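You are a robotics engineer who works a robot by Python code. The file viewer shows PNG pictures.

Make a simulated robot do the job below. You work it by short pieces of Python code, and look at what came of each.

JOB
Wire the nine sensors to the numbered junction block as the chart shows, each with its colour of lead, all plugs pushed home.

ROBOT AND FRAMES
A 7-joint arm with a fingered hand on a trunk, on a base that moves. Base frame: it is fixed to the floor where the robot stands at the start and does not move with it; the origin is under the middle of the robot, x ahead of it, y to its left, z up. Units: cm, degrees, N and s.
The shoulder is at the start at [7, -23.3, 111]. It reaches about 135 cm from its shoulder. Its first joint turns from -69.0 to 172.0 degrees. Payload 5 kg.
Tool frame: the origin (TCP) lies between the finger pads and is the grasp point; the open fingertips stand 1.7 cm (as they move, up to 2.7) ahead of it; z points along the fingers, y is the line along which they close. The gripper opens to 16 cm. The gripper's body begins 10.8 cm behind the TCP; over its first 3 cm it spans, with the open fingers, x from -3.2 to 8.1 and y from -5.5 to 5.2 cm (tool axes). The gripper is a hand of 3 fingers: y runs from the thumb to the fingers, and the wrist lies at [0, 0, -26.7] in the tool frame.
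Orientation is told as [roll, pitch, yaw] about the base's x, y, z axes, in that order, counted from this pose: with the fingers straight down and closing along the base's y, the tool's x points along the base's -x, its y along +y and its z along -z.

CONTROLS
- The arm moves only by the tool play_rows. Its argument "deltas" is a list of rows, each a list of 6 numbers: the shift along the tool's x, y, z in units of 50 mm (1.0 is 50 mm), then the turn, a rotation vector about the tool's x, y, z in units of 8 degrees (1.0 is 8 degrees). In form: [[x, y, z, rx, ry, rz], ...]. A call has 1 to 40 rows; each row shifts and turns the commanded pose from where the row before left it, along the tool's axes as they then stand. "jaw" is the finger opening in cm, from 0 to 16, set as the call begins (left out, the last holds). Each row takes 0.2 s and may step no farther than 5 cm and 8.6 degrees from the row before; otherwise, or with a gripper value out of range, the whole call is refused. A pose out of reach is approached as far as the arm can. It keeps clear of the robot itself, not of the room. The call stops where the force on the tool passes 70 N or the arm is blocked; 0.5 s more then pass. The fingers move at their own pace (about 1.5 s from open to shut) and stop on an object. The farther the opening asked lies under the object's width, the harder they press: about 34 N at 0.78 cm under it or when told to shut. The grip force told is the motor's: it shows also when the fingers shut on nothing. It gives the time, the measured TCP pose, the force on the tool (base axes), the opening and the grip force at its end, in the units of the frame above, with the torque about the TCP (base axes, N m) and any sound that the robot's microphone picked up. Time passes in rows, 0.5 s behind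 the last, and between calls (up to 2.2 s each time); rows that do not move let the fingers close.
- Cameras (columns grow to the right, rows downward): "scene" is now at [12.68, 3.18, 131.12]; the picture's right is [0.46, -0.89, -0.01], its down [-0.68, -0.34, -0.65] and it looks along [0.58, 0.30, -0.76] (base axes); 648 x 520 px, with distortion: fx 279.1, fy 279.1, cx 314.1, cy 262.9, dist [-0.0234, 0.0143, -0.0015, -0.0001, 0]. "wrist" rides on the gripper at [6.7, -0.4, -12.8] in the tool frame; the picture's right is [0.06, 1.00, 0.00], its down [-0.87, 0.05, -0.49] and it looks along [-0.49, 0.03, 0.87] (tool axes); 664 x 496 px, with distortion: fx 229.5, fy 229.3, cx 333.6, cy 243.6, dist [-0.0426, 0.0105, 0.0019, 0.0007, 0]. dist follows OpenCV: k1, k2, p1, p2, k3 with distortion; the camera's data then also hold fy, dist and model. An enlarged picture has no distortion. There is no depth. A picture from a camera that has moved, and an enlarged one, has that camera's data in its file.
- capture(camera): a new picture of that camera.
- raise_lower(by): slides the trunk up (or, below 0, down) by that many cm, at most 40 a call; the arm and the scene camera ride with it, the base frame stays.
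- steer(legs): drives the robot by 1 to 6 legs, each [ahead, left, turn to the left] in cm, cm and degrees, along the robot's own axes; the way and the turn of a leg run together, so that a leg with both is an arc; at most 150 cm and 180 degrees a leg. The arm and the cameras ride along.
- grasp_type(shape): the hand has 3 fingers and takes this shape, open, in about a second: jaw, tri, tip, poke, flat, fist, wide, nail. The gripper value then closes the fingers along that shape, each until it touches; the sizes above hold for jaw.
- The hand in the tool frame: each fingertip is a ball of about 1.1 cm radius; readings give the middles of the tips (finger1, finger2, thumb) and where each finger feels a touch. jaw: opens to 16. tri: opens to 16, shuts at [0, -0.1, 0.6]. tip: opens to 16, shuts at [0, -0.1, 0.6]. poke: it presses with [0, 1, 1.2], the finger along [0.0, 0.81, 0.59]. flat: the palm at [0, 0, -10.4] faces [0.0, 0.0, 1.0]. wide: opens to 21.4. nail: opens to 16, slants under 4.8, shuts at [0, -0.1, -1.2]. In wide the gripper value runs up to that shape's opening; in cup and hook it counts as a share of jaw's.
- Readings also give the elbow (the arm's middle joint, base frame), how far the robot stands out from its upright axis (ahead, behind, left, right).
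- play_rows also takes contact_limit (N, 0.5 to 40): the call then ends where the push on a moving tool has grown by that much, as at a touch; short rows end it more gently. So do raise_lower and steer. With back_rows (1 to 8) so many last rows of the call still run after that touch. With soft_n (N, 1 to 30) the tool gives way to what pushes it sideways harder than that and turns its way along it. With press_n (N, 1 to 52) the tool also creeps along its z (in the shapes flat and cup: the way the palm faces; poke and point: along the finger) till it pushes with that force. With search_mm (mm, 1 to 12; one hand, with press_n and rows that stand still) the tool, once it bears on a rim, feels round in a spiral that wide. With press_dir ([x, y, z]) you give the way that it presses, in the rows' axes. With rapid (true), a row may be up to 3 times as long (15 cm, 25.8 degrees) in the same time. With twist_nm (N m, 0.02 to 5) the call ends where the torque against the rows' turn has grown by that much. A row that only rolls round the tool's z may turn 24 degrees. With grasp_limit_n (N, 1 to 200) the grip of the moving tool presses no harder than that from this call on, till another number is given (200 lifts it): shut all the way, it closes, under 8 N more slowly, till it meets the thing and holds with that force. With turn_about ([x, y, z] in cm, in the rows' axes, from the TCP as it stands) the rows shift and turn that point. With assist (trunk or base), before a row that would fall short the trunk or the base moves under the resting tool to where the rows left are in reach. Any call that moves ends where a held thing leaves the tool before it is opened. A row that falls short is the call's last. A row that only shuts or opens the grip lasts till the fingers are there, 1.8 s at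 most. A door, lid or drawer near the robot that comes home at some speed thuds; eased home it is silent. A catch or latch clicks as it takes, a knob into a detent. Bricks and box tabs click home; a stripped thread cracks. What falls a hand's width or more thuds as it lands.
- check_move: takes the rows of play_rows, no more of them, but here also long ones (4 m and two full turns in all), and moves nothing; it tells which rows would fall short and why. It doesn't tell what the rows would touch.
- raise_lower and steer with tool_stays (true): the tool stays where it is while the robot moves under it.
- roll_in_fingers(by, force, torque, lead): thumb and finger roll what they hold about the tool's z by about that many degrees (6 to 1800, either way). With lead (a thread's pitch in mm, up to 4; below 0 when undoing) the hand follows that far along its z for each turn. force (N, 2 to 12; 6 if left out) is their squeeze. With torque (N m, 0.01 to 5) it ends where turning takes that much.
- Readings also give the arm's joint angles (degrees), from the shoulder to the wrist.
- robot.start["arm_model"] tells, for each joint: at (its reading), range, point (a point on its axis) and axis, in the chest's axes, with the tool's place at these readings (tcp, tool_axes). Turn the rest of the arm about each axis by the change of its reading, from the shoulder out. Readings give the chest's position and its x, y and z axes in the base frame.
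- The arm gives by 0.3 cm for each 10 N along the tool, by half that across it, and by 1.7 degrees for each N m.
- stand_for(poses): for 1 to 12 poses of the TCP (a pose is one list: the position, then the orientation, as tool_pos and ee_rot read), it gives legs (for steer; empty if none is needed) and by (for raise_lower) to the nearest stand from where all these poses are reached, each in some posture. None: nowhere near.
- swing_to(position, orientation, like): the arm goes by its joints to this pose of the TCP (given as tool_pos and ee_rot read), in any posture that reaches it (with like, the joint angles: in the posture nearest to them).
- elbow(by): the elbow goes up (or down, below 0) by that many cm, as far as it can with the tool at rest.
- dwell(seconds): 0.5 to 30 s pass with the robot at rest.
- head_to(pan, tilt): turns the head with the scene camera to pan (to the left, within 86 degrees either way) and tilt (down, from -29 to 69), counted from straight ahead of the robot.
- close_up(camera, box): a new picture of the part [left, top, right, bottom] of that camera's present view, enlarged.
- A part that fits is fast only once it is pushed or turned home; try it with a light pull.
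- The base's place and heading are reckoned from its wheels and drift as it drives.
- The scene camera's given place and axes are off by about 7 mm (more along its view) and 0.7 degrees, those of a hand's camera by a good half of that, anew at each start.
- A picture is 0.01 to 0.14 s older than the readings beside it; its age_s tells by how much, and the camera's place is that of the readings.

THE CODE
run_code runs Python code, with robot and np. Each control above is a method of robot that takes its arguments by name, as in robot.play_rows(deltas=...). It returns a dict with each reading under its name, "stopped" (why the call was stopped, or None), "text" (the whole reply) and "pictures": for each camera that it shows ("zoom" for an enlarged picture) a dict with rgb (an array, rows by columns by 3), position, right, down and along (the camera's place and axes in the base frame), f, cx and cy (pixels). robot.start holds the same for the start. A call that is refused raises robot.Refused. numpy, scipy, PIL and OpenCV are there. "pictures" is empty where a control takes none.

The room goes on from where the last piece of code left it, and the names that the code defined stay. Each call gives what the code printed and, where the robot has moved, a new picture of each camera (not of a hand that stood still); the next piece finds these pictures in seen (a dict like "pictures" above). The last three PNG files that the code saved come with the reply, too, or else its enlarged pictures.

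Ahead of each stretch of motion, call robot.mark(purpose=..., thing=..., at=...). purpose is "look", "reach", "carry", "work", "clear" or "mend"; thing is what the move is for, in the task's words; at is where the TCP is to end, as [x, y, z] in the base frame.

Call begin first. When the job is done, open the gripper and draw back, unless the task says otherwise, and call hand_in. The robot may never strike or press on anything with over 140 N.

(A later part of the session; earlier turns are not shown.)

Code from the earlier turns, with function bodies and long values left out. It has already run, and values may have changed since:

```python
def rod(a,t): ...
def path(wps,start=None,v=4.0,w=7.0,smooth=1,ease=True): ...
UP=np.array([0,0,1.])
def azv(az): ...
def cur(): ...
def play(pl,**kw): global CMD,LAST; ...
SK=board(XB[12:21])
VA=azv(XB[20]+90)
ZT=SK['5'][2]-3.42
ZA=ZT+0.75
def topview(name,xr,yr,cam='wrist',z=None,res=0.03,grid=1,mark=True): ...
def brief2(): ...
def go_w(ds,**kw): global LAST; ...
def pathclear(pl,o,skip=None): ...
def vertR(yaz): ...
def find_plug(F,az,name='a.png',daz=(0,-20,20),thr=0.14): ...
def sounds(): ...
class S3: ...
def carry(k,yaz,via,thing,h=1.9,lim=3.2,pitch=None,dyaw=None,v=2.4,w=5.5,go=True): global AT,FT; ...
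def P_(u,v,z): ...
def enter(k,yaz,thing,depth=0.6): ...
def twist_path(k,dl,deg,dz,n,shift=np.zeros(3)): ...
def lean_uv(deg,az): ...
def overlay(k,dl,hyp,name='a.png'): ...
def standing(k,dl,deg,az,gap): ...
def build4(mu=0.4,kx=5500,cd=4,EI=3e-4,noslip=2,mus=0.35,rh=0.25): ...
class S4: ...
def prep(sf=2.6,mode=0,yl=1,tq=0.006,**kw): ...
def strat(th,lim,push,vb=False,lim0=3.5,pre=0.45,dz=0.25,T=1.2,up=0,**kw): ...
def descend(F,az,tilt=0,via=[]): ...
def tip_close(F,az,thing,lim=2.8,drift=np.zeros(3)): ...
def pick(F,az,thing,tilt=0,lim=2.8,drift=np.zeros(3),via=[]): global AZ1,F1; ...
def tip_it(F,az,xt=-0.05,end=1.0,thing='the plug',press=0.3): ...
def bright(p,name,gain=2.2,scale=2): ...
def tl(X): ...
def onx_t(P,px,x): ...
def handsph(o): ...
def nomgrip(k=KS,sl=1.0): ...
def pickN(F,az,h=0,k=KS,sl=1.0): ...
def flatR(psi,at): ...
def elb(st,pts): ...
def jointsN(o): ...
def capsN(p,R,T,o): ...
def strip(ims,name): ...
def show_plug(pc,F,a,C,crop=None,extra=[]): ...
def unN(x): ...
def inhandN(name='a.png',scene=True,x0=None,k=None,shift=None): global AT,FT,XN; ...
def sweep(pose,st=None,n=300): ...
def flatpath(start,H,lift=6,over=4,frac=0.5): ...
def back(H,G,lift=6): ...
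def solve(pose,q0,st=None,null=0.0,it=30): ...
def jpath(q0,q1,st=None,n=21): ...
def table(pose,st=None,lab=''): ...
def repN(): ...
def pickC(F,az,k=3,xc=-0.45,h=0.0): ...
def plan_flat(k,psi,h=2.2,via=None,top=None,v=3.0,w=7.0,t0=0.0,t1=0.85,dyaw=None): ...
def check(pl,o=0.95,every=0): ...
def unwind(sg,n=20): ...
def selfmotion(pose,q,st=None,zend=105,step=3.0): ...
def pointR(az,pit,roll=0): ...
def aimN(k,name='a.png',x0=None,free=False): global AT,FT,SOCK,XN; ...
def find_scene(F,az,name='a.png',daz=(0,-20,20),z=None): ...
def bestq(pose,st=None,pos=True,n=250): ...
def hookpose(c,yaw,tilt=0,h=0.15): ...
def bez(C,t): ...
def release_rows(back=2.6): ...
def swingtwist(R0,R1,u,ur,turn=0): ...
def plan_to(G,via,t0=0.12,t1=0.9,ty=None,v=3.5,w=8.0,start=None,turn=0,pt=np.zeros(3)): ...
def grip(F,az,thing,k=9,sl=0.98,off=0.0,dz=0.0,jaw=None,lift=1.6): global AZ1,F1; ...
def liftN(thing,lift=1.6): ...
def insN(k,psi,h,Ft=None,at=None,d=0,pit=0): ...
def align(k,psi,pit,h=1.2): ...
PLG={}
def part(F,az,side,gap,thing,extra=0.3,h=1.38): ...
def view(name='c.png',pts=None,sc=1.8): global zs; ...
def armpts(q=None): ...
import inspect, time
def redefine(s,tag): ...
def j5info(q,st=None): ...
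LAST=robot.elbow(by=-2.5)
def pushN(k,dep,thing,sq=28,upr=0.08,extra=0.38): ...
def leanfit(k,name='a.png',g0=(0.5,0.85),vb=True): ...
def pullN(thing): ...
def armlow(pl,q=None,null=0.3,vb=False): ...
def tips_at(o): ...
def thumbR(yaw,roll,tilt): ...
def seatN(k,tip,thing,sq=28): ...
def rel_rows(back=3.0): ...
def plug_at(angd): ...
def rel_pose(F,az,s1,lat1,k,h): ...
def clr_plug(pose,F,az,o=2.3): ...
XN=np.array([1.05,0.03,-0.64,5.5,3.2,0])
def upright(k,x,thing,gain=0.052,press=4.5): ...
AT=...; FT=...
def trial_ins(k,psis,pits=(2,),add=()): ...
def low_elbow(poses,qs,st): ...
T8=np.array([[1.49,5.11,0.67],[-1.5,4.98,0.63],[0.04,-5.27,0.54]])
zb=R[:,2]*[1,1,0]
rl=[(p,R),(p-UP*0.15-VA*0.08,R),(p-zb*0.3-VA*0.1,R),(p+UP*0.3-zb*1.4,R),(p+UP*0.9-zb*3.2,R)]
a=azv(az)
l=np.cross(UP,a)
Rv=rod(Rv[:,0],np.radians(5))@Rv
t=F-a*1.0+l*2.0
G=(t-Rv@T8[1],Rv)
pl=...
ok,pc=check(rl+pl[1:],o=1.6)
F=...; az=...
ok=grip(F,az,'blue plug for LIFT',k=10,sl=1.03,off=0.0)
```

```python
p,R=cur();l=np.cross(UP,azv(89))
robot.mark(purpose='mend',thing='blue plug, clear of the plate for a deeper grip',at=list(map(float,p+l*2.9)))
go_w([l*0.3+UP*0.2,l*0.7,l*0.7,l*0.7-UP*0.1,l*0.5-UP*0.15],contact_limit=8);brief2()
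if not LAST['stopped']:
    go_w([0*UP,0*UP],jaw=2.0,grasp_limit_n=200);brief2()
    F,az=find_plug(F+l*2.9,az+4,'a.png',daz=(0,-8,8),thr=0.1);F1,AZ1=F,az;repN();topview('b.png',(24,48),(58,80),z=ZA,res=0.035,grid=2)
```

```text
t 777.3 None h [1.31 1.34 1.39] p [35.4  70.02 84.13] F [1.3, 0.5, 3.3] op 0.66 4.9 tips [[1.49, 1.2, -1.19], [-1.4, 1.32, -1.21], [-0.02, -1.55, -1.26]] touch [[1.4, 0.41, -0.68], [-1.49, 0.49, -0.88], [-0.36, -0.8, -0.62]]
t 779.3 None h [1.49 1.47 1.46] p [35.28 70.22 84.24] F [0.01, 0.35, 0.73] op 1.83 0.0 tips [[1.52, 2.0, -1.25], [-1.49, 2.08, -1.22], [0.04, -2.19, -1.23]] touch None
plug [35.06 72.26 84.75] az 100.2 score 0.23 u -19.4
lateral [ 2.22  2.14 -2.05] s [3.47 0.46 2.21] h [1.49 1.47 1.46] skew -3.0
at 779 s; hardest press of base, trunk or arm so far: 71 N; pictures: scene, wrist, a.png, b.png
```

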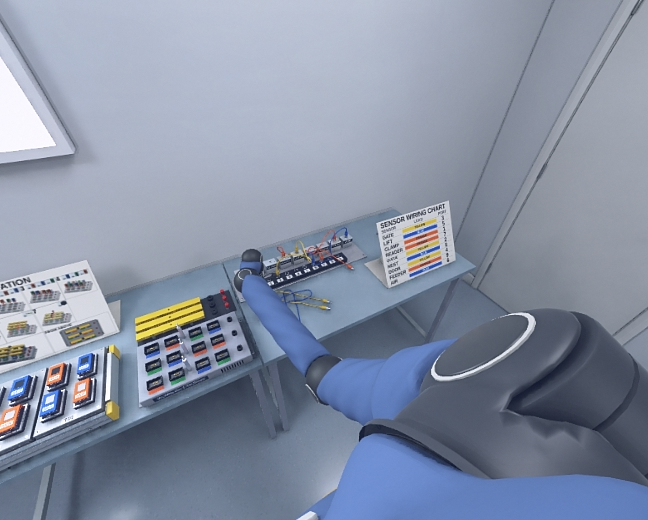

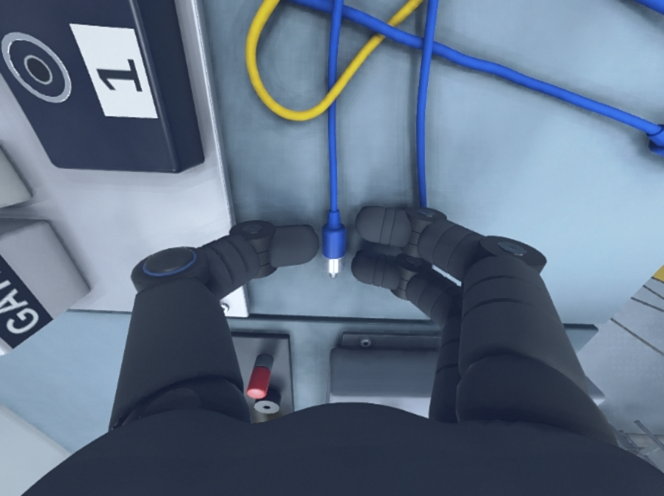

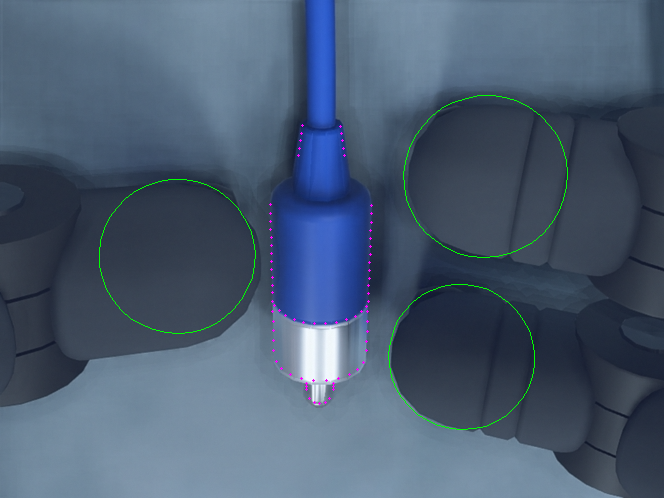

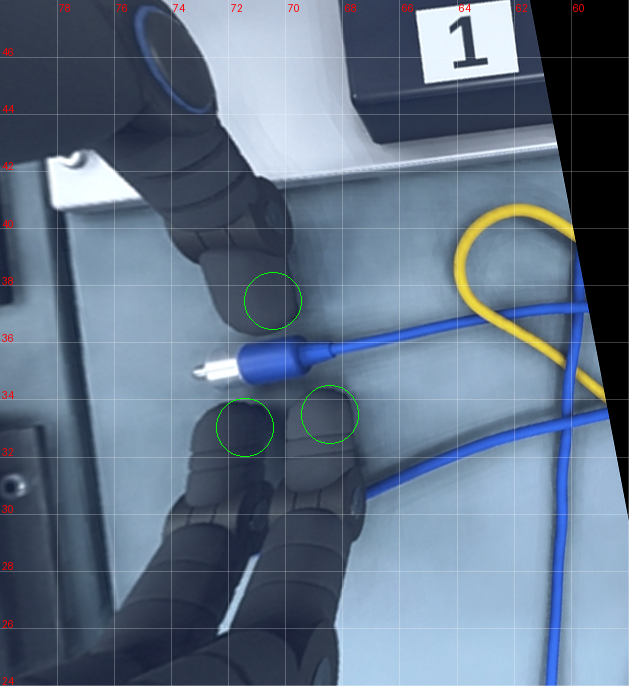

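```python
ok=grip(F,az,'blue plug for LIFT',k=10,sl=1.03,off=0.1,jaw=2.4);print(ok,LAST['touch'],LAST['opening'],LAST['joint angles'])
```

```text
lateral [ 2.27  2.68 -2.18] s [4.17 1.24 1.86] h [0.91 0.87 1.06] skew 9.6
  F [0.1, 0.2, 0.0] None None
plug [35.04 72.12 84.75] az 100.7 score 0.24 u -19.4
  pressed h [0.88 0.84 1.04] [-1.3, 0.5, 4.6] [True, True, True]
t 782.1 None h [0.82 0.92 1.03] p [35.28 69.92 83.78] F [-0.31, -0.38, 3.51] op 0.92 3.0 tips [[1.56, 1.38, -1.08], [-1.45, 1.55, -1.19], [-0.03, -1.73, -1.29]] touch [[1.55, 0.88, -0.57], [-1.46, 0.84, -0.62], [-0.1, -1.19, -0.56]]
plug [34.81 72.08 84.75] az 105.3 score 0.16 u -19.6
lateral [ 1.35  1.75 -1.63] s [3.87 0.88 2.04] h [0.82 0.92 1.04] skew 4.5
t 784.1 None h [2.56 2.58 2.61] p [35.26 69.98 85.32] F [-1.0, 0.3, -0.5] op 0.67 15.0 tips [[1.49, 1.2, -1.24], [-1.51, 1.36, -1.27], [-0.03, -1.62, -1.28]] touch [[1.49, 0.57, -0.91], [-1.46, 0.63, -0.99], [-0.06, -0.72, -1.13]]
in hand: s2 1.06 y 0.02 z -0.73 skew 6.6 pitch -0.8 shift [ 0.01 -0.  ] score 0.27 | tip [-3.31 -0.36 -0.68]
True [[1.49, 0.57, -0.91], [-1.46, 0.63, -0.99], [-0.06, -0.72, -1.13]] 0.67 [26.6, 7.8, -1.0, 73.9, 35.5, -102.4, 142.7]
at 785 s; hardest press of base, trunk or arm so far: 71 N; pictures: scene, wrist, b.png, a.png
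```

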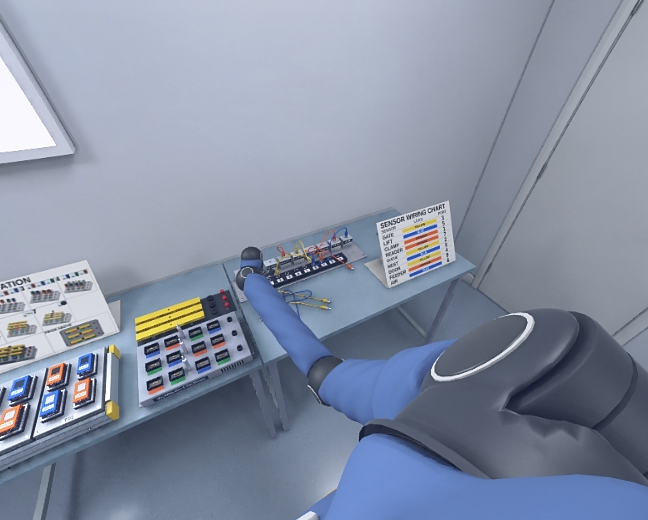

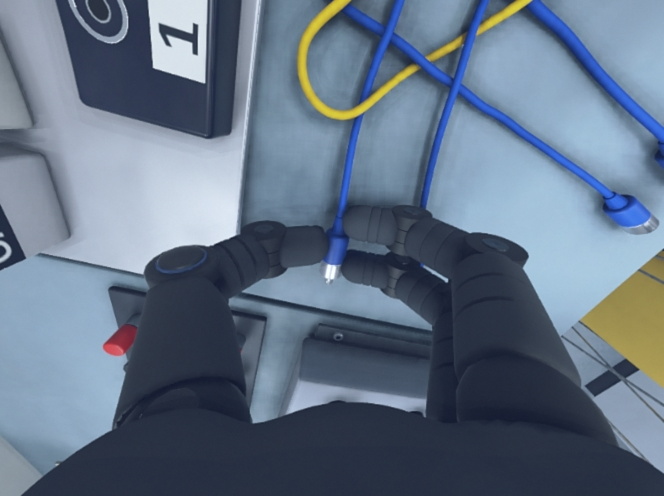

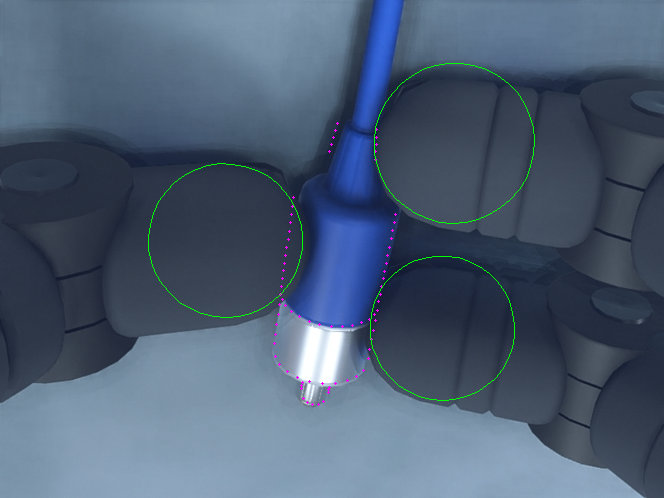

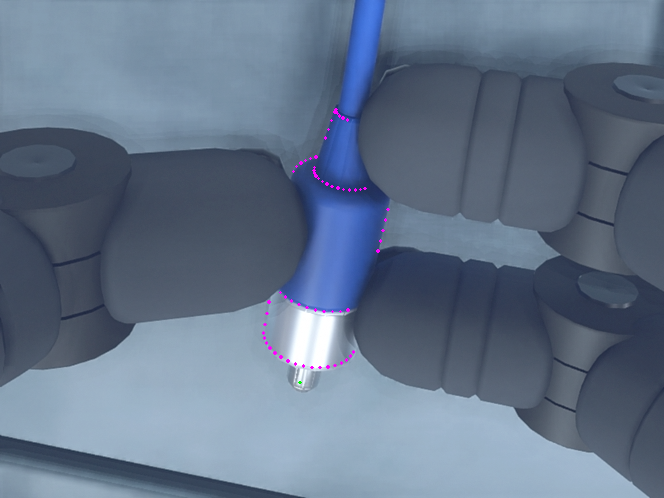

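```python
H=insN('LIFT',-10,1.7,pit=0.5);p,R=cur();F0=p+R@FT
pl=plan_to(H,[F0+[0.5,0,7],np.array([44,70,96.5]),SK['LIFT']+[-2,0.3,6]],t0=0.08,t1=0.88,pt=FT,v=2.8,w=6.5)
armlow(pl);ok,pc=check(pl,o=0.8,every=4)
if ok and min(pc.values())>0.9:
    robot.mark(purpose='carry',thing='blue plug to LIFT',at=list(map(float,H[0])))
    play(pl);print(j5info(LAST['joint angles']))
    tip=aimN('LIFT',free=True);view()
```

```text
j5 low 94.6 margin 11(j6) chart 53.2 err 0.0 q [ 20.  13. -11.  64.  28.  -2. 102.] elbow [-18.  54. 104.]
21 rows {'table': 1.62, 'wall': 16.76, 'sens': 1.87, 'block': 3.71, 'chart': 46.04, 'plugs': 2.41} | every row is in reach
0 [35.3 70.  85.3] [  27.    8.   -1.   73.   37. -102.  141.] e0.0 elb [-14.  60. 106.] ([64.4, 58.4, 54.5, 54.4], 36.5)
4 [37.9 69.7 91.6] [ 25.   9.  -2.  83.  39. -97. 131.] e0.0 elb [-15.  58. 106.] ([63.8, 59.4, 55.5, 54.3], 36.2)
8 [42.3 69.1 94.9] [ 21.   5.   2.  89.  32. -78. 117.] e0.0 elb [-20.  61. 103.] ([67.5, 60.7, 56.1, 53.8], 35.3)
12 [47.1 68.5 96.9] [ 17.   5.   3.  90.  20. -55. 112.] e0.0 elb [-23.  59. 102.] ([68.3, 59.0, 56.0, 53.3], 33.4)
16 [51.3 68.1 97.6] [ 15.  11.  -4.  83.  21. -30. 107.] e0.0 elb [-23.  53. 102.] ([64.7, 56.8, 55.2, 53.2], 31.0)
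20 [55.2 67.9 95.3] [ 19.  14. -11.  67.  28.  -3. 101.] e0.0 elb [-19.  53. 104.] ([62.3, 54.9, 54.3, 53.6], 27.8)
21 [55.9 67.7 94.1] [ 20.  13. -11.  64.  28.  -2. 102.] e0.0 elb [-18.  54. 104.] ([62.2, 54.6, 54.2, 53.7], 27.1)
t 793.1 stop None pos [55.86 67.78 94.1 ] err [-0.01  0.03  0.02] ang 0.2 F [-0.8, -0.1, 0.1] open 0.64 grip 15.2 q [20.9, 17.3, -20.0, 64.4, 32.9, -5.4, 107.8] elb [-17.19, 50.61, 105.13]
    torque: [-0.01, 0.02, -0.02] | fingertips: [[1.49, 1.2, -1.24], [-1.51, 1.36, -1.27], [0.01, -1.59, -1.39]] | touch: [[1.46, 0.42, -0.92], [-1.41, 0.57, -0.89], [-0.04, -0.66, -0.99]] | joints allow a turn about the tool's z of: [110.0, -360.0] | hardest press of base, trunk or arm so far: 71 N
(array([19.5, 69.5, 94.5]), 25, array([28.9, 69.4, 95.1]), 66)
rings [-0.17  0.15] 3456 [-0.09 -0.08] 969
s2 1.20 y -0.09 z -0.57 skew 6.3 pitch 4.0 lam -0.03 score 0.35 | tip-socket u,v,z [ 0.07 -0.02  0.53] lean u,v [ 5.4 -0.7]
at 794 s; hardest press of base, trunk or arm so far: 71 N; pictures: scene, wrist, a.png, c.png
```

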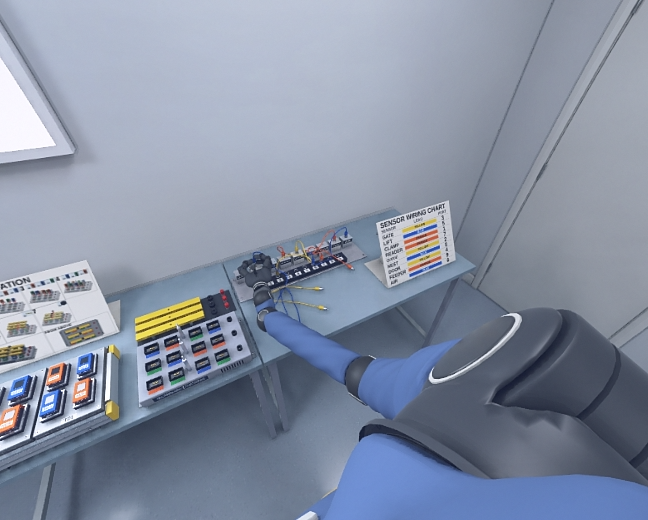

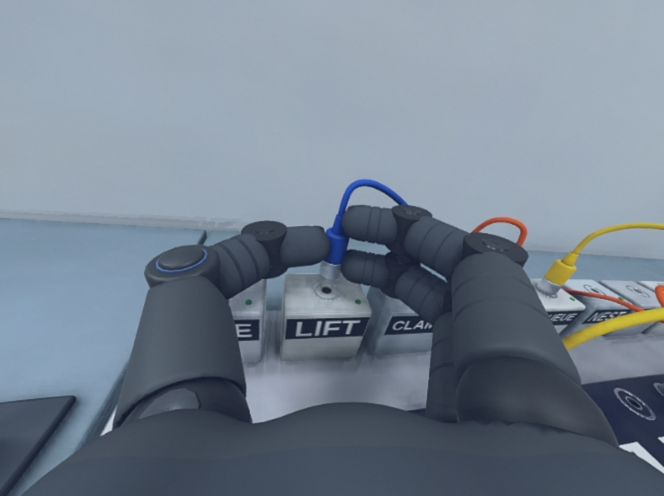

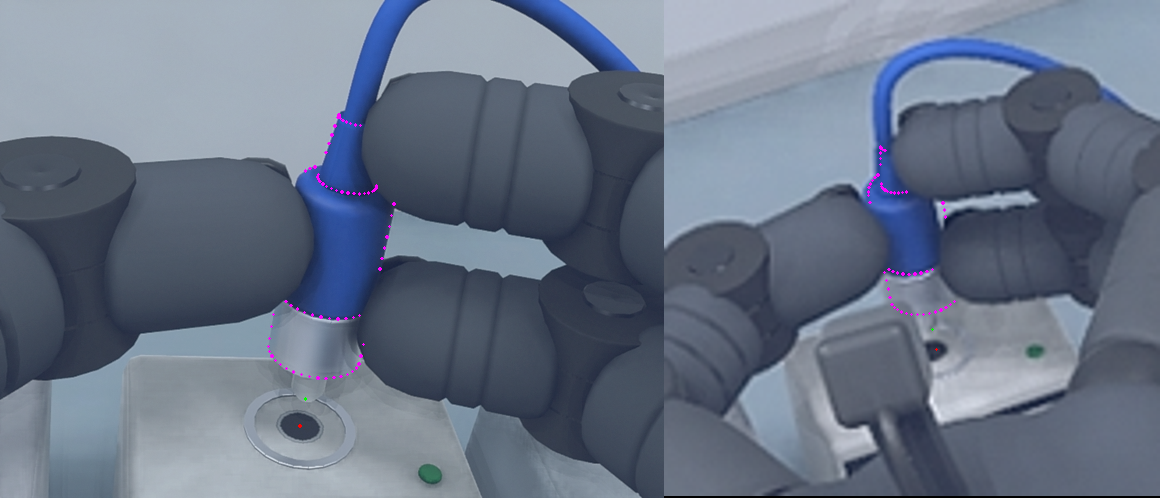

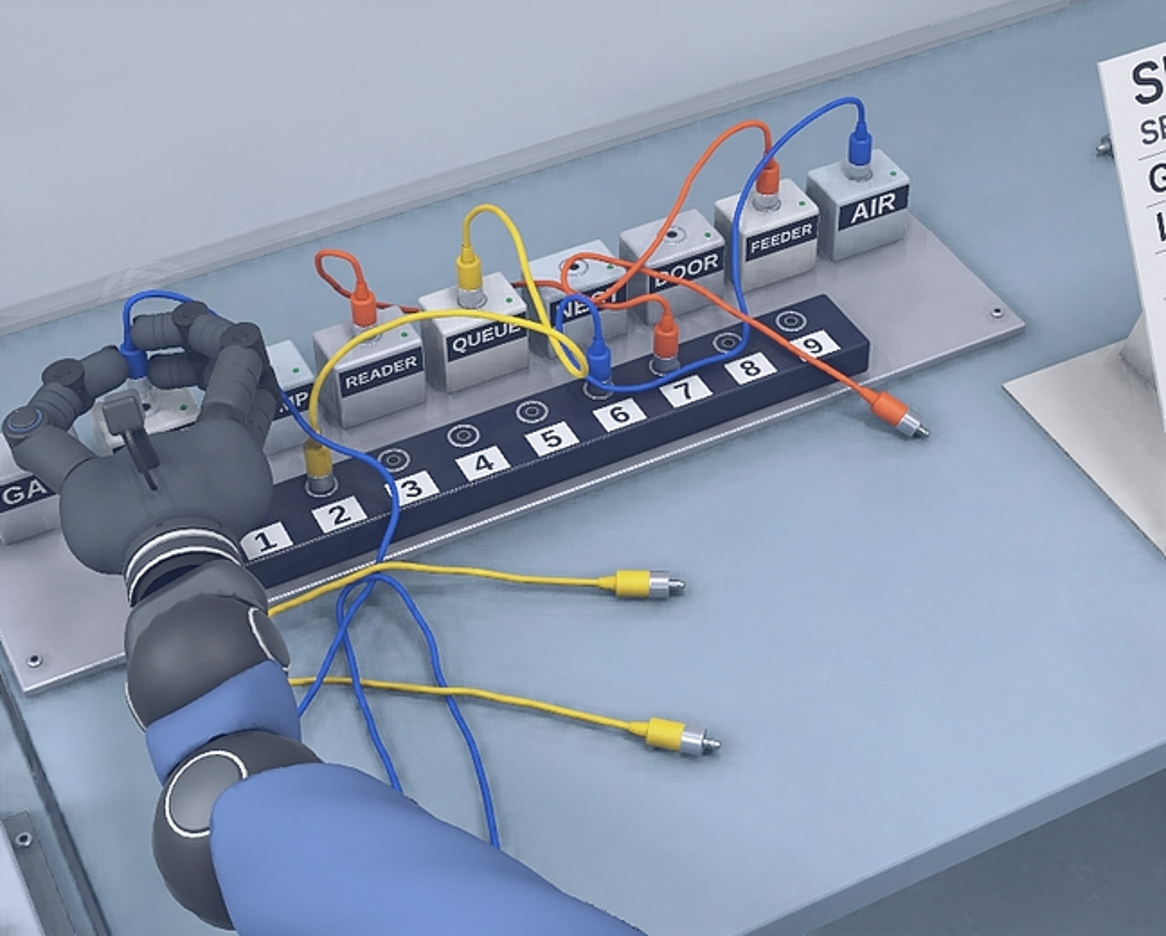

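```python
def seatN(k,tip,thing,sq=26):
    global FT,AT
    p,R=cur();a=R@AT;z0=p[2];lat=-tip*[1,1,0];up_=a*[1,1,0]*2.0
    robot.mark(purpose='work',thing=thing,at=list(map(float,p-tip-UP*0.87)))
    d=max(tip[2]-0.15,0);rows=([lat-UP*d*0.55,-UP*d*0.45] if d>0.5 else [lat-UP*d])+[-UP*0.2,-UP*0.2,-UP*0.17+up_*0.4,-UP*0.13+up_*0.4,0*UP,0*UP]
    go_w(rows,contact_limit=8);f=LAST.get('mean force',LAST['ft_force']);dep=z0-cur()[0][2]-tip[2];print('started: depth %.2f'%dep,f,LAST['stopped'],LAST.get('touch'),sounds())
    if any('leant' in s_ for s_ in sounds()): return False
    x,xn,c=leanfit(k,g0=(0.55,),vb=False);print('lean %.1f %.1f gap %.2f'%tuple(x[:3]))
    if x[2]>0.74 or np.hypot(x[0],x[1])>13 or np.hypot(f[0],f[1])>5: return False
    if np.hypot(x[0],x[1])>5 and xn[2]<-0.3: x,xn,c=upright(k,x,thing)
    if x[2]>0.66 or np.hypot(x[0],x[1])>5: return False
    FT,AT=unN(xn);return pushN(k,0.95-x[2],thing,sq=sq,extra=0.42,upr=0.1)
ok=seatN('LIFT',tip-VA*0.04,'blue plug into LIFT');print(ok,j5info(LAST['joint angles']))
```

```text
started: depth 0.24 [0.92, -0.04, 2.08] None [[1.51, 0.37, -0.95], [-1.4, 0.6, -0.91], [-0.19, -0.73, -1.0]] ['hardest press of base, trunk or arm so far: 71 N']
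ring [0.02 0.12 0.02] 1613 in hand [ 1.06  0.04 -0.47  5.47  1.29  0.  ]
lean 2.8 1.2 gap 0.74
False (array([19.3, 69.6, 93.7]), 25, array([28.7, 69.4, 94.2]), 65)
at 797 s; hardest press of base, trunk or arm so far: 71 N; pictures: scene, wrist, a.png
```

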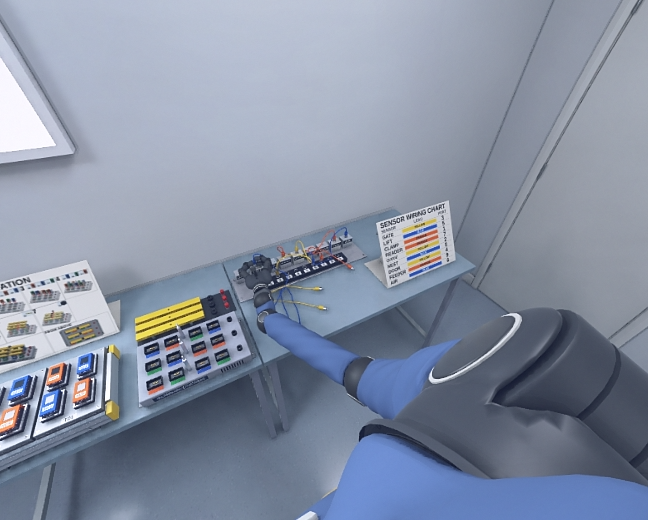

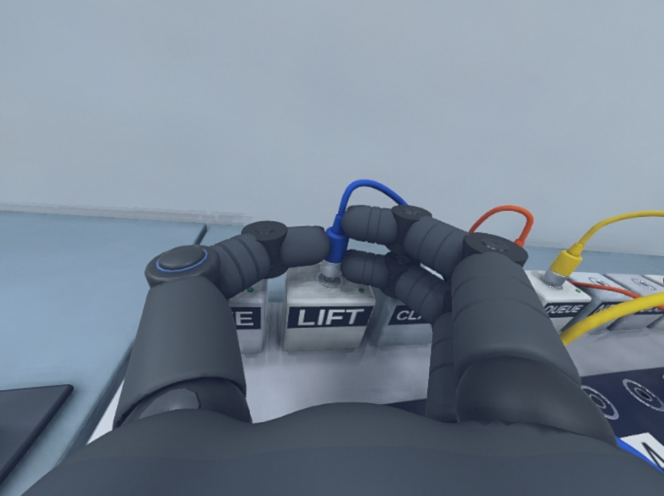

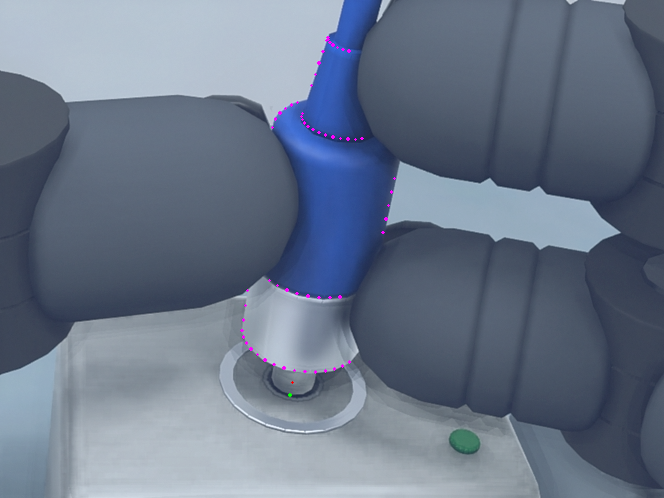

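```python
FT,AT=unN([1.06,0.04,-0.5,5.5,1.3]);ok=pushN('LIFT',0.21,'blue plug into LIFT',sq=26,extra=0.45,upr=0.05);print(ok,j5info(LAST['joint angles']));view()
```

```text
pushed: depth 1.14 [-0.82, 0.3, 9.68] None ['heard: snap', 'hardest press of base, trunk or arm so far: 71 N'] [[1.51, 0.39, -0.92], [-1.48, 0.64, -1.03], [-0.05, -0.76, -0.96]]
pull [1.45, -0.24, -3.26] rose 0.19 None ['hardest press of base, trunk or arm so far: 71 N']
True (array([19.5, 69.7, 93. ]), 25, array([28.9, 69.4, 93.3]), 65)
at 800 s; hardest press of base, trunk or arm so far: 71 N; pictures: scene, wrist, b.png, c.png
```

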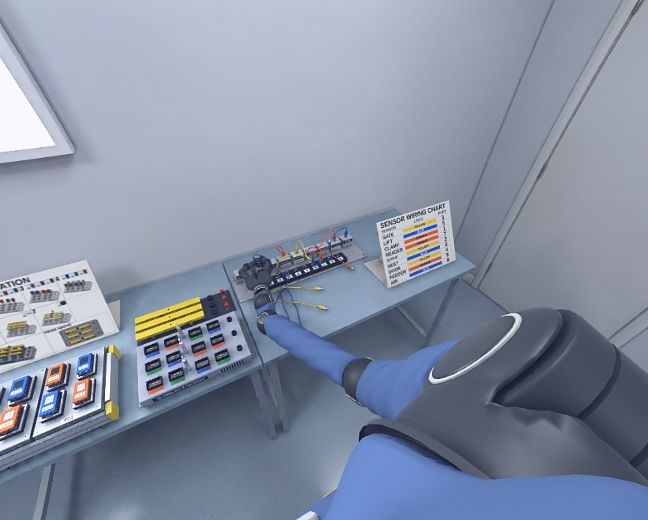

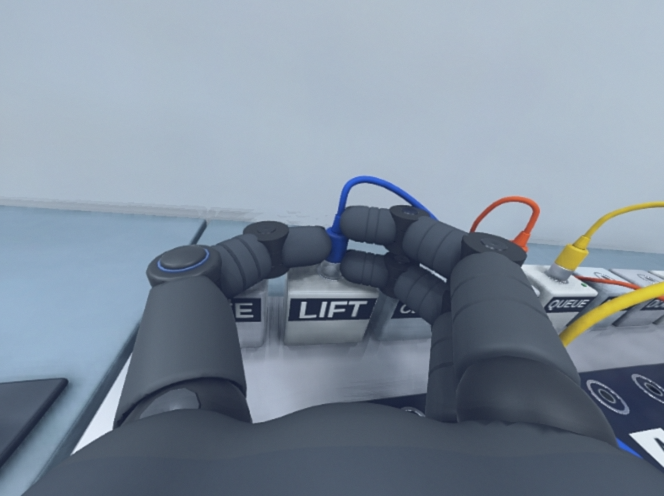

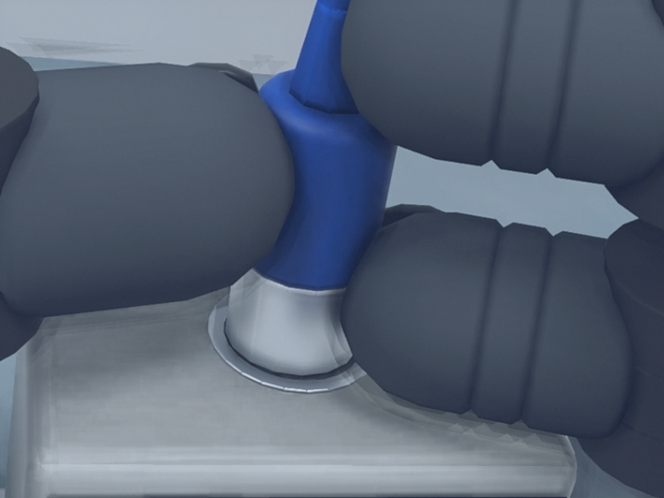

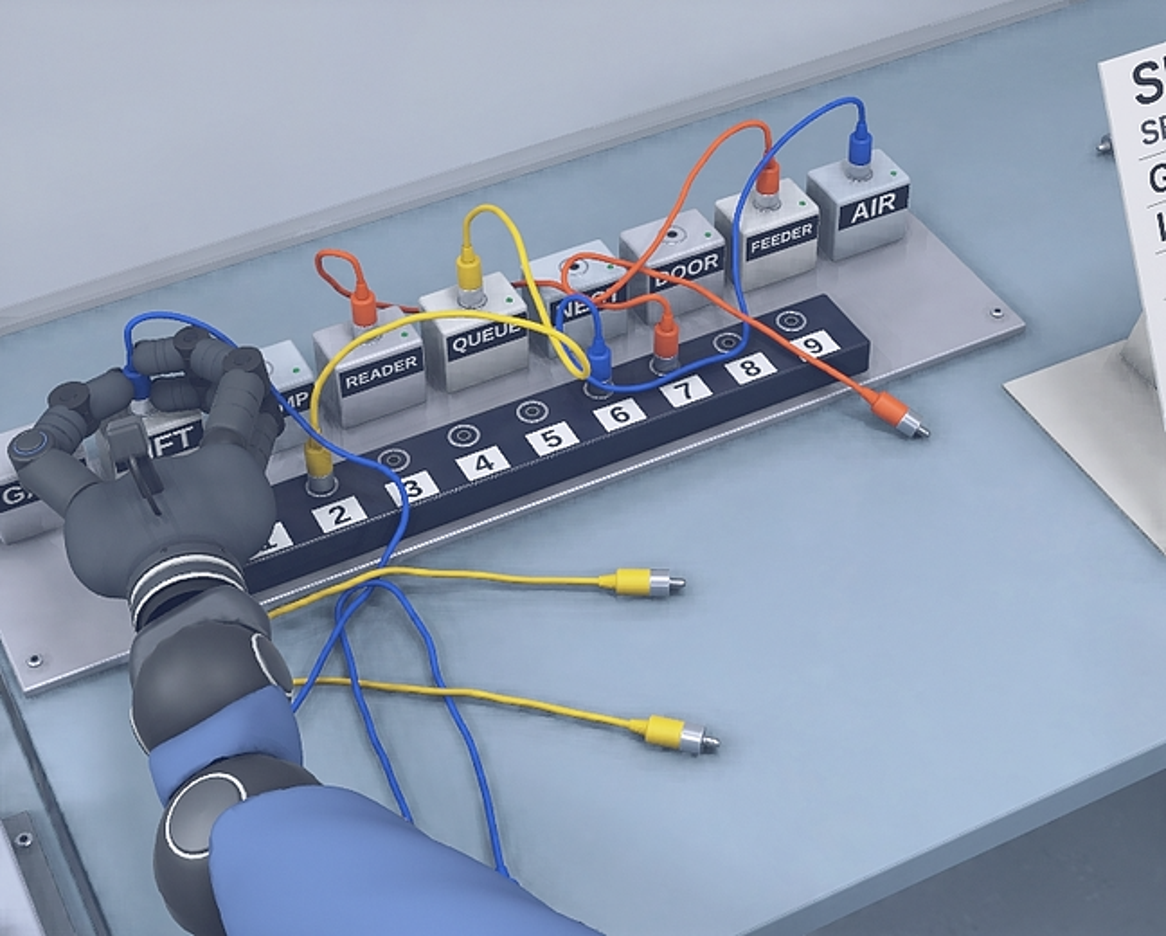

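```python
def hoverN(F,az,h=6,tilt=8,k=8):
    p,R=pickN(np.array(F,float),az,h=h,k=k);return p,rod(VA,np.radians(-tilt))@R
def leave_to(G,thing0,thing1,via=None,jaw=2.4,jaw2=None,back=9,rise=2.0,go=True,t0=0.18,lim=200):
    rl,zb=rel_rows()
    via=via if via is not None else [G[0]+UP*7]
    pl=plan_to(G,[rl[-1][0]-zb*back+UP*rise]+list(via),t0=t0,t1=0.98,start=rl[-1],v=3.5,w=7.5)
    armlow(rl+pl[1:]);ok,pc=check(rl+pl[1:],o=jaw);pc2=pathclear(pl,jaw2 or jaw);print('after release',pc2)
    if not go or not ok or min(pc2.values())<0.7: return False
    robot.mark(purpose='clear',thing=thing0,at=list(map(float,rl[-1][0])))
    play(rl,jaw=jaw,grasp_limit_n=lim,contact_limit=12)
    if LAST['stopped']: return False
    robot.mark(purpose='reach',thing=thing1,at=list(map(float,G[0])))
    play(pl,grasp_limit_n=200,**(dict(jaw=jaw2) if jaw2 else {}));return not LAST['stopped']
G=hoverN([28.5,70.5,ZA],120,h=7,tilt=10)
if leave_to(G,'blue plug in LIFT','blue plug for port 5',via=[np.array([32,69,99.]),G[0]+UP*3]):
    topview('b.png',(14,46),(52,82),z=ZA,res=0.04,grid=2);view()
```

```text
j5 low 92.7 margin 12(j6) chart 53.5 err 0.0 q [  17.   10.   -3.   93.   39. -103.  125.] elbow [-21.  55. 103.]
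21 rows {'table': 3.9, 'wall': 16.64, 'sens': 0.14, 'block': 2.04, 'chart': 45.71, 'plugs': 0.55} | every row is in reach
after release {'table': 5.1, 'wall': 19.59, 'sens': 1.88, 'block': 3.68, 'chart': 45.71, 'plugs': 1.55}
t 802.4 stop None pos [52.65 68.09 93.35] err [-0.15 -0.08 -0.11] ang 0.3 F [-0.2, -1.0, 0.4] open 2.42 grip 0.0 q [17.6, 17.5, -20.1, 68.6, 34.4, -6.4, 106.8] elb [-19.92, 49.06, 104.2]
    torque: [-0.02, 0.01, 0.03] | fingertips: [[1.47, 2.26, -1.23], [-1.48, 2.21, -1.08], [0.09, -2.37, -1.26]] | joints allow a turn about the tool's z of: [100.0, -360.0] | hardest press of base, trunk or arm so far: 71 N
t 806.4 stop None pos [29.6  68.3  90.94] err [-0.12 -0.27  0.11] ang 0.4 F [0.1, -0.2, -0.1] open 2.38 grip 0.0 q [16.8, 9.7, -1.7, 94.3, 33.8, -103.1, 128.8] elb [-22.14, 55.46, 102.52]
    torque: [-0.01, 0.01, -0.01] | fingertips: [[1.47, 2.26, -1.23], [-1.48, 2.21, -1.08], [0.09, -2.37, -1.26]] | joints allow a turn about the tool's z of: [70.0, -360.0] | hardest press of base, trunk or arm so far: 71 N
at 806 s; hardest press of base, trunk or arm so far: 71 N; pictures: scene, wrist, b.png, c.png
```

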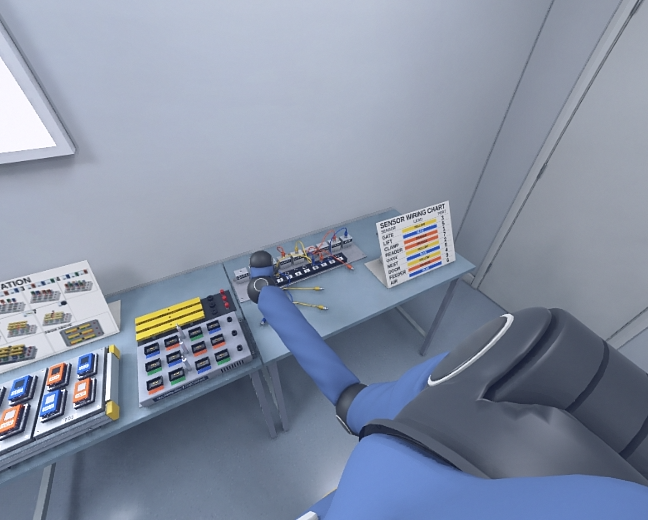

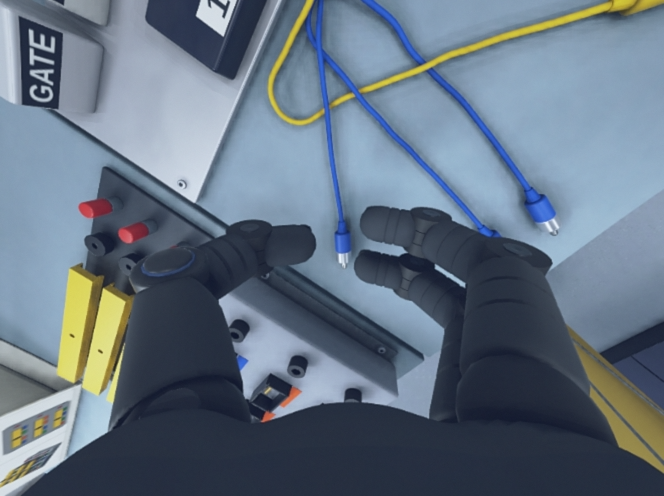

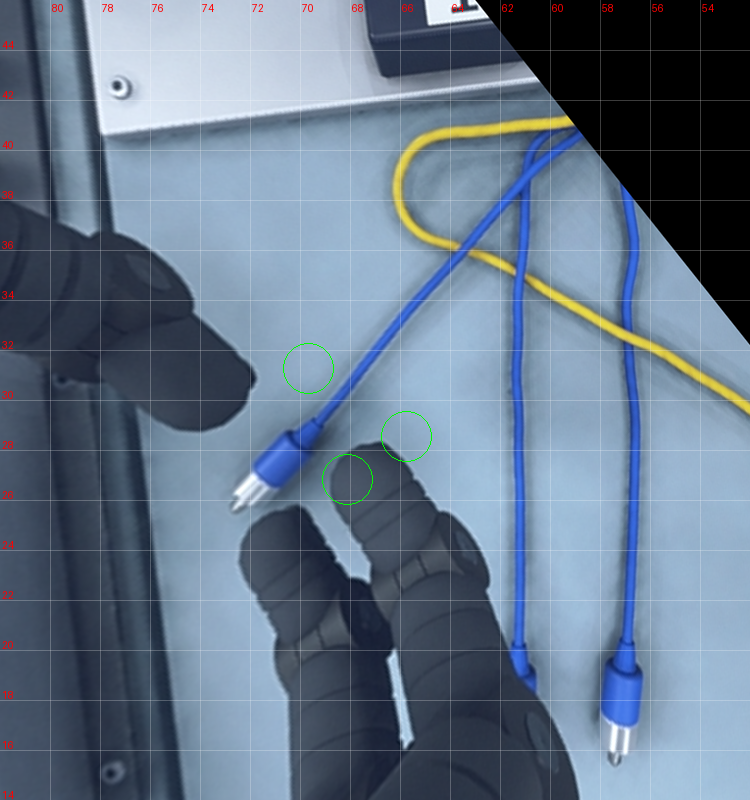

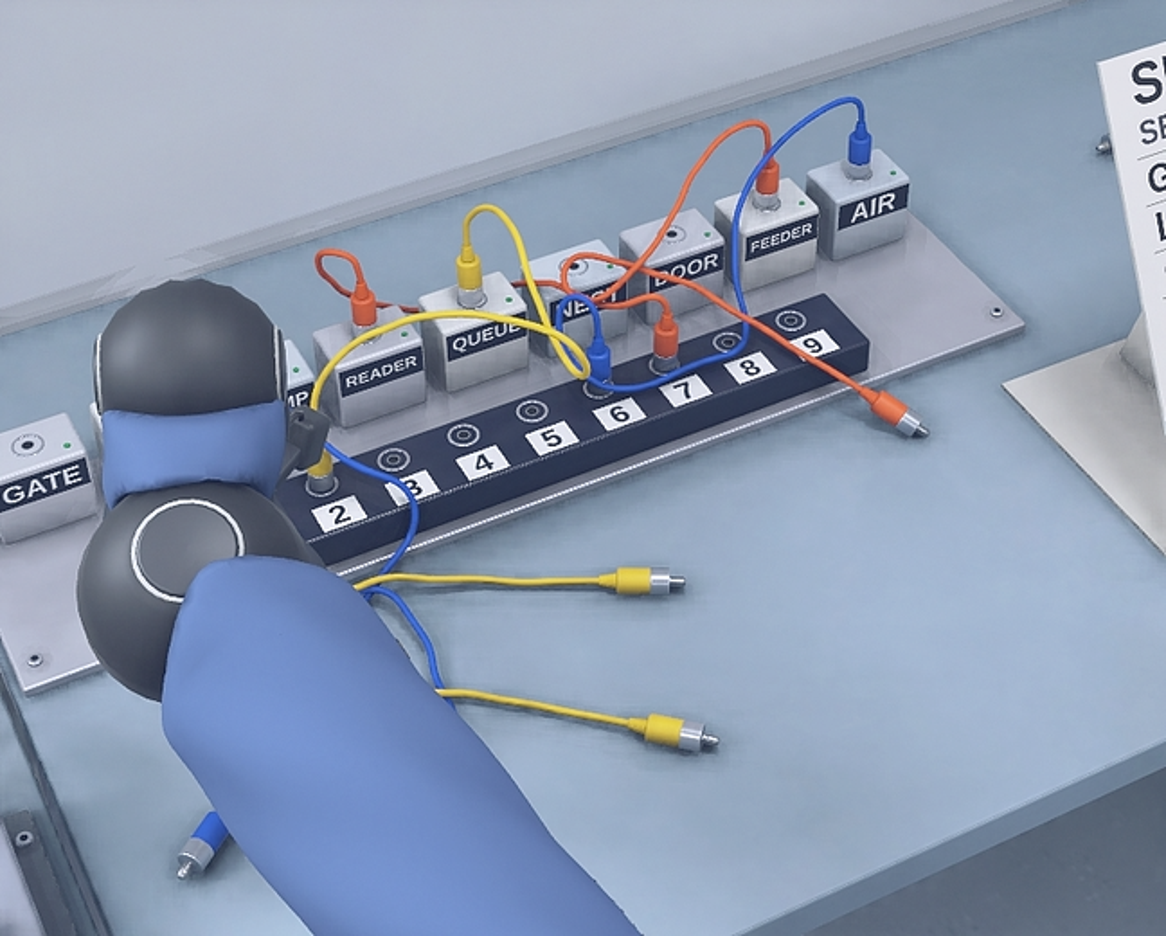

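```python
COL='b';F,az=find_plug([26.5,72,ZA],135,'a.png');PLG['bB1']=(F,az);PLG.pop('bB2',None)
G=pickN(F,az,h=2.2,k=10,sl=1.0);pl=path([G],v=1.6,w=5);armlow(pl)
robot.mark(purpose='reach',thing='blue plug for port 5',at=list(map(float,G[0]-UP*2.2)))
play(pl);F,az=find_plug(F,az,'a.png',daz=(0,))
ok=grip(F,az,'blue plug for port 5',k=10,sl=0.97);print(ok,LAST['touch'],LAST['opening'],LAST['joint angles'])
```

```text
plug [26.21 72.02 84.75] az 136.4 score 0.29 u -28.2
j5 low 99.0 margin 9(j6) chart 53.3 err 0.0 q [  19.    7.   -1.   86.   27. -106.  116.] elbow [-21.  58. 103.]
t 808.1 stop None pos [28.07 70.74 85.91] err [ 0.17  0.17 -0.13] ang 0.1 F [-1.4, -0.5, 0.9] open 2.38 grip 0.1 q [18.8, 7.4, -0.9, 86.4, 26.2, -106.5, 116.7] elb [-20.92, 58.01, 102.77]
    torque: [-0.03, 0.01, 0.0] | fingertips: [[1.47, 2.26, -1.23], [-1.48, 2.21, -1.08], [0.09, -2.37, -1.26]] | joints allow a turn about the tool's z of: [80.0, -350.0] | hardest press of base, trunk or arm so far: 71 N
plug [26.33 72.06 84.75] az 137.0 score 0.26 u -28.0
lateral [ 1.96  2.42 -2.36] s [4.05 1.13 1.9 ] h [1.26 1.12 1.29] skew 9.8
  F [0.5, 0.1, -0.1] None None
plug [26.32 72.01 84.75] az 136.7 score 0.23 u -28.1
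  pressed h [0.95 1.04 1.11] [-0.9, -0.1, 2.2] [True, False, True]
t 811.3 None h [1.11 1.04 1.26] p [27.96 70.68 83.92] F [-0.67, -0.09, 3.01] op 1.08 4.8 tips [[1.51, 1.43, -1.2], [-1.47, 1.41, -1.13], [-0.01, -1.87, -1.34]] touch [[1.52, 0.75, -0.71], [-1.41, 0.77, -0.82], [-0.09, -1.12, -0.84]]
plug [26.24 72.16 84.75] az 140.1 score 0.19 u -28.1
lateral [ 1.27  1.6  -1.83] s [3.94 0.97 2.04] h [1.11 1.04 1.26] skew 6.7
t 812.7 None h [2.5  2.48 2.72] p [27.83 70.66 85.33] F [0.0, -0.1, -0.9] op 0.64 15.3 tips [[1.51, 1.3, -1.17], [-1.42, 1.28, -1.15], [-0.02, -1.56, -1.38]] touch [[1.05, 0.42, -0.37], [-1.13, 0.55, -0.51], [-0.43, -0.81, -0.48]]
in hand: s2 0.78 y -0.05 z -0.70 skew 5.6 pitch -2.7 shift [0.03 0.03] score 0.21 | tip [-3.04 -0.35 -0.55]
True [[1.05, 0.42, -0.37], [-1.13, 0.55, -0.51], [-0.43, -0.81, -0.48]] 0.64 [18.5, 7.3, -0.6, 86.2, 26.4, -106.1, 115.8]
at 814 s; hardest press of base, trunk or arm so far: 71 N; pictures: scene, wrist, b.png, a.png
```

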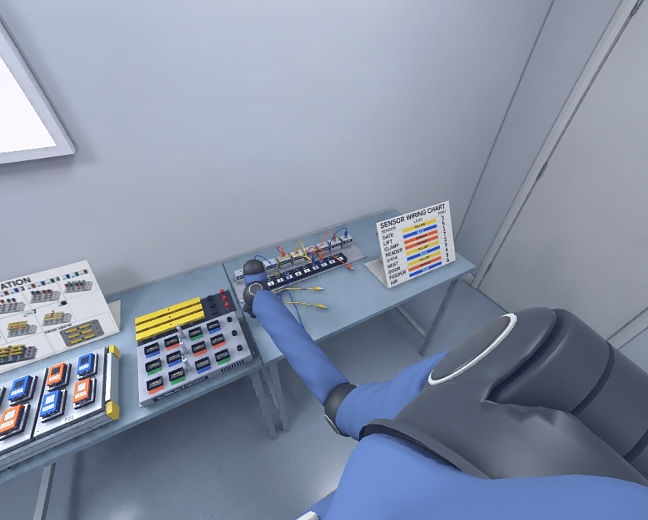

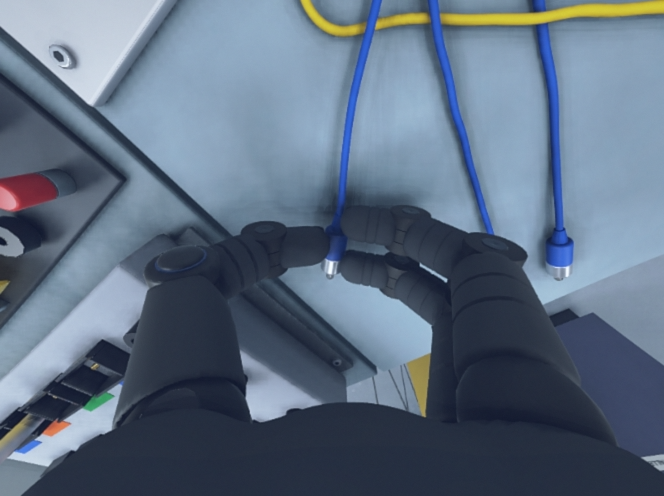

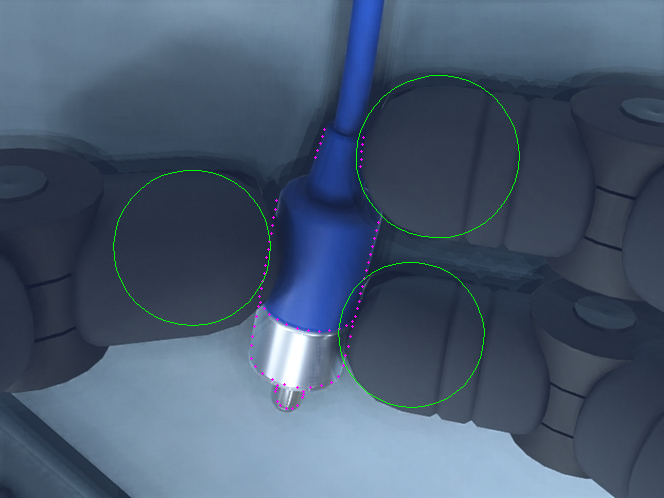

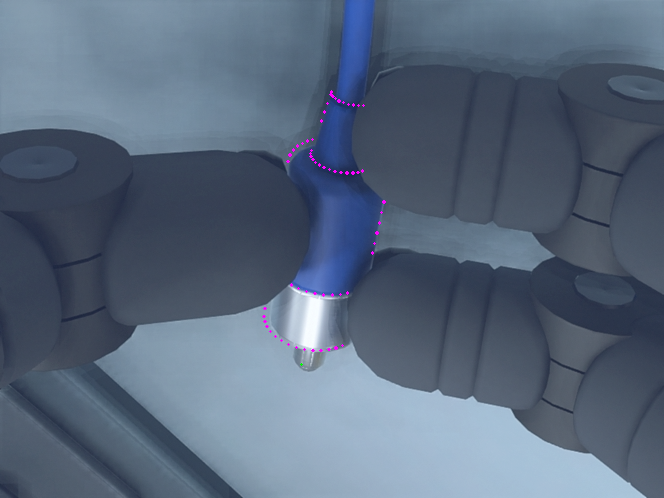

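```python
s=inspect.getsource(grip).replace("go_w([d-UP*0.12,-UP*0.06,0*UP],press_n=3)","go_w([d-UP*0.15,-UP*0.08,0*UP],press_n=5.5)").replace("jaw=0,grasp_limit_n=5,press_n=3","jaw=0,grasp_limit_n=6,press_n=5.5")
redefine(s,'grip')
def liftN(thing,lift=1.6):
    go_w([0*UP]*2,grasp_limit_n=14,press_n=5.5);print('  squeezed',LAST['opening'],LAST['touch'])
    robot.mark(purpose='carry',thing=thing,at=list(map(float,cur()[0]+UP*lift)))
    go_w([UP*0.4,UP*0.5,UP*(lift-0.8)]);brief2()
    if LAST['stopped']: return False
    inhandN(x0=[0.98,0,-0.75,8,0],scene=False);t=LAST['touch']
    return abs(XN[4])<6 and all(x is not None for x in t) and t[2][2]<-0.85
robot.mark(purpose='mend',thing='blue plug, deeper grip',at=list(map(float,cur()[0]-UP*1.1)))
go_w([-UP*0.6,-UP*0.4],contact_limit=5);go_w([0*UP],jaw=2.3,grasp_limit_n=200);brief2()
F,az=find_plug(F1,AZ1,'a.png',daz=(0,),thr=0.1)
ok=grip(F,az,'blue plug for port 5',k=10,sl=1.0);print(ok,LAST['touch'],LAST['opening'],LAST['joint angles'])
```

```text
t 817.2 None h [1.67 1.63 1.76] p [27.82 70.56 84.45] F [-0.16, -0.1, 0.42] op 2.21 0.0 tips [[1.52, 2.25, -1.23], [-1.52, 2.14, -1.19], [0.01, -2.42, -1.31]] touch None
plug [26.   71.99 84.75] az 141.7 score 0.23 u -28.4
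lateral [ 1.71  2.12 -2.64] s [4.12 1.1  1.84] h [1.01 0.98 1.11] skew 9.8
  F [-0.8, -0.3, 0.6] None None
plug [26.23 72.   84.75] az 141.2 score 0.23 u -28.1
  pressed h [1.06 1.03 1.25] [-1.6, 0.6, 6.1] [True, True, True]
t 819.8 None h [0.92 0.94 1.03] p [28.08 70.77 83.74] F [-0.05, -0.13, 6.61] op 1.12 5.7 tips [[1.49, 1.47, -1.19], [-1.49, 1.5, -1.21], [0.01, -1.67, -1.28]] touch [[1.45, 1.09, -0.52], [-1.43, 1.03, -0.59], [-0.12, -1.28, -0.64]]
plug [26.24 72.06 84.75] az 145.1 score 0.19 u -28.1
lateral [ 1.29  1.67 -1.65] s [3.89 0.94 2.05] h [0.92 0.94 1.03] skew 6.7
  squeezed 0.9 [[1.49, 0.74, -0.68], [-1.34, 0.82, -0.84], [-0.07, -0.61, -1.15]]
t 821.8 None h [2.42 2.51 2.66] p [28.04 70.65 85.23] F [-0.1, 0.1, 0.2] op 0.8 13.4 tips [[1.49, 1.31, -1.19], [-1.47, 1.42, -1.28], [0.05, -1.59, -1.43]] touch [[1.5, 0.49, -0.89], [-1.46, 0.62, -1.1], [-0.12, -0.72, -1.1]]
in hand: s2 1.11 y 0.05 z -0.73 skew 7.0 pitch 2.6 shift [-0.  0.] score 0.33 | tip [-3.38 -0.36 -0.89]
True [[1.5, 0.49, -0.89], [-1.46, 0.62, -1.1], [-0.12, -0.72, -1.1]] 0.8 [18.5, 6.9, 0.0, 86.0, 24.7, -105.7, 111.9]
at 822 s; hardest press of base, trunk or arm so far: 71 N; pictures: scene, wrist, b.png, a.png
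```

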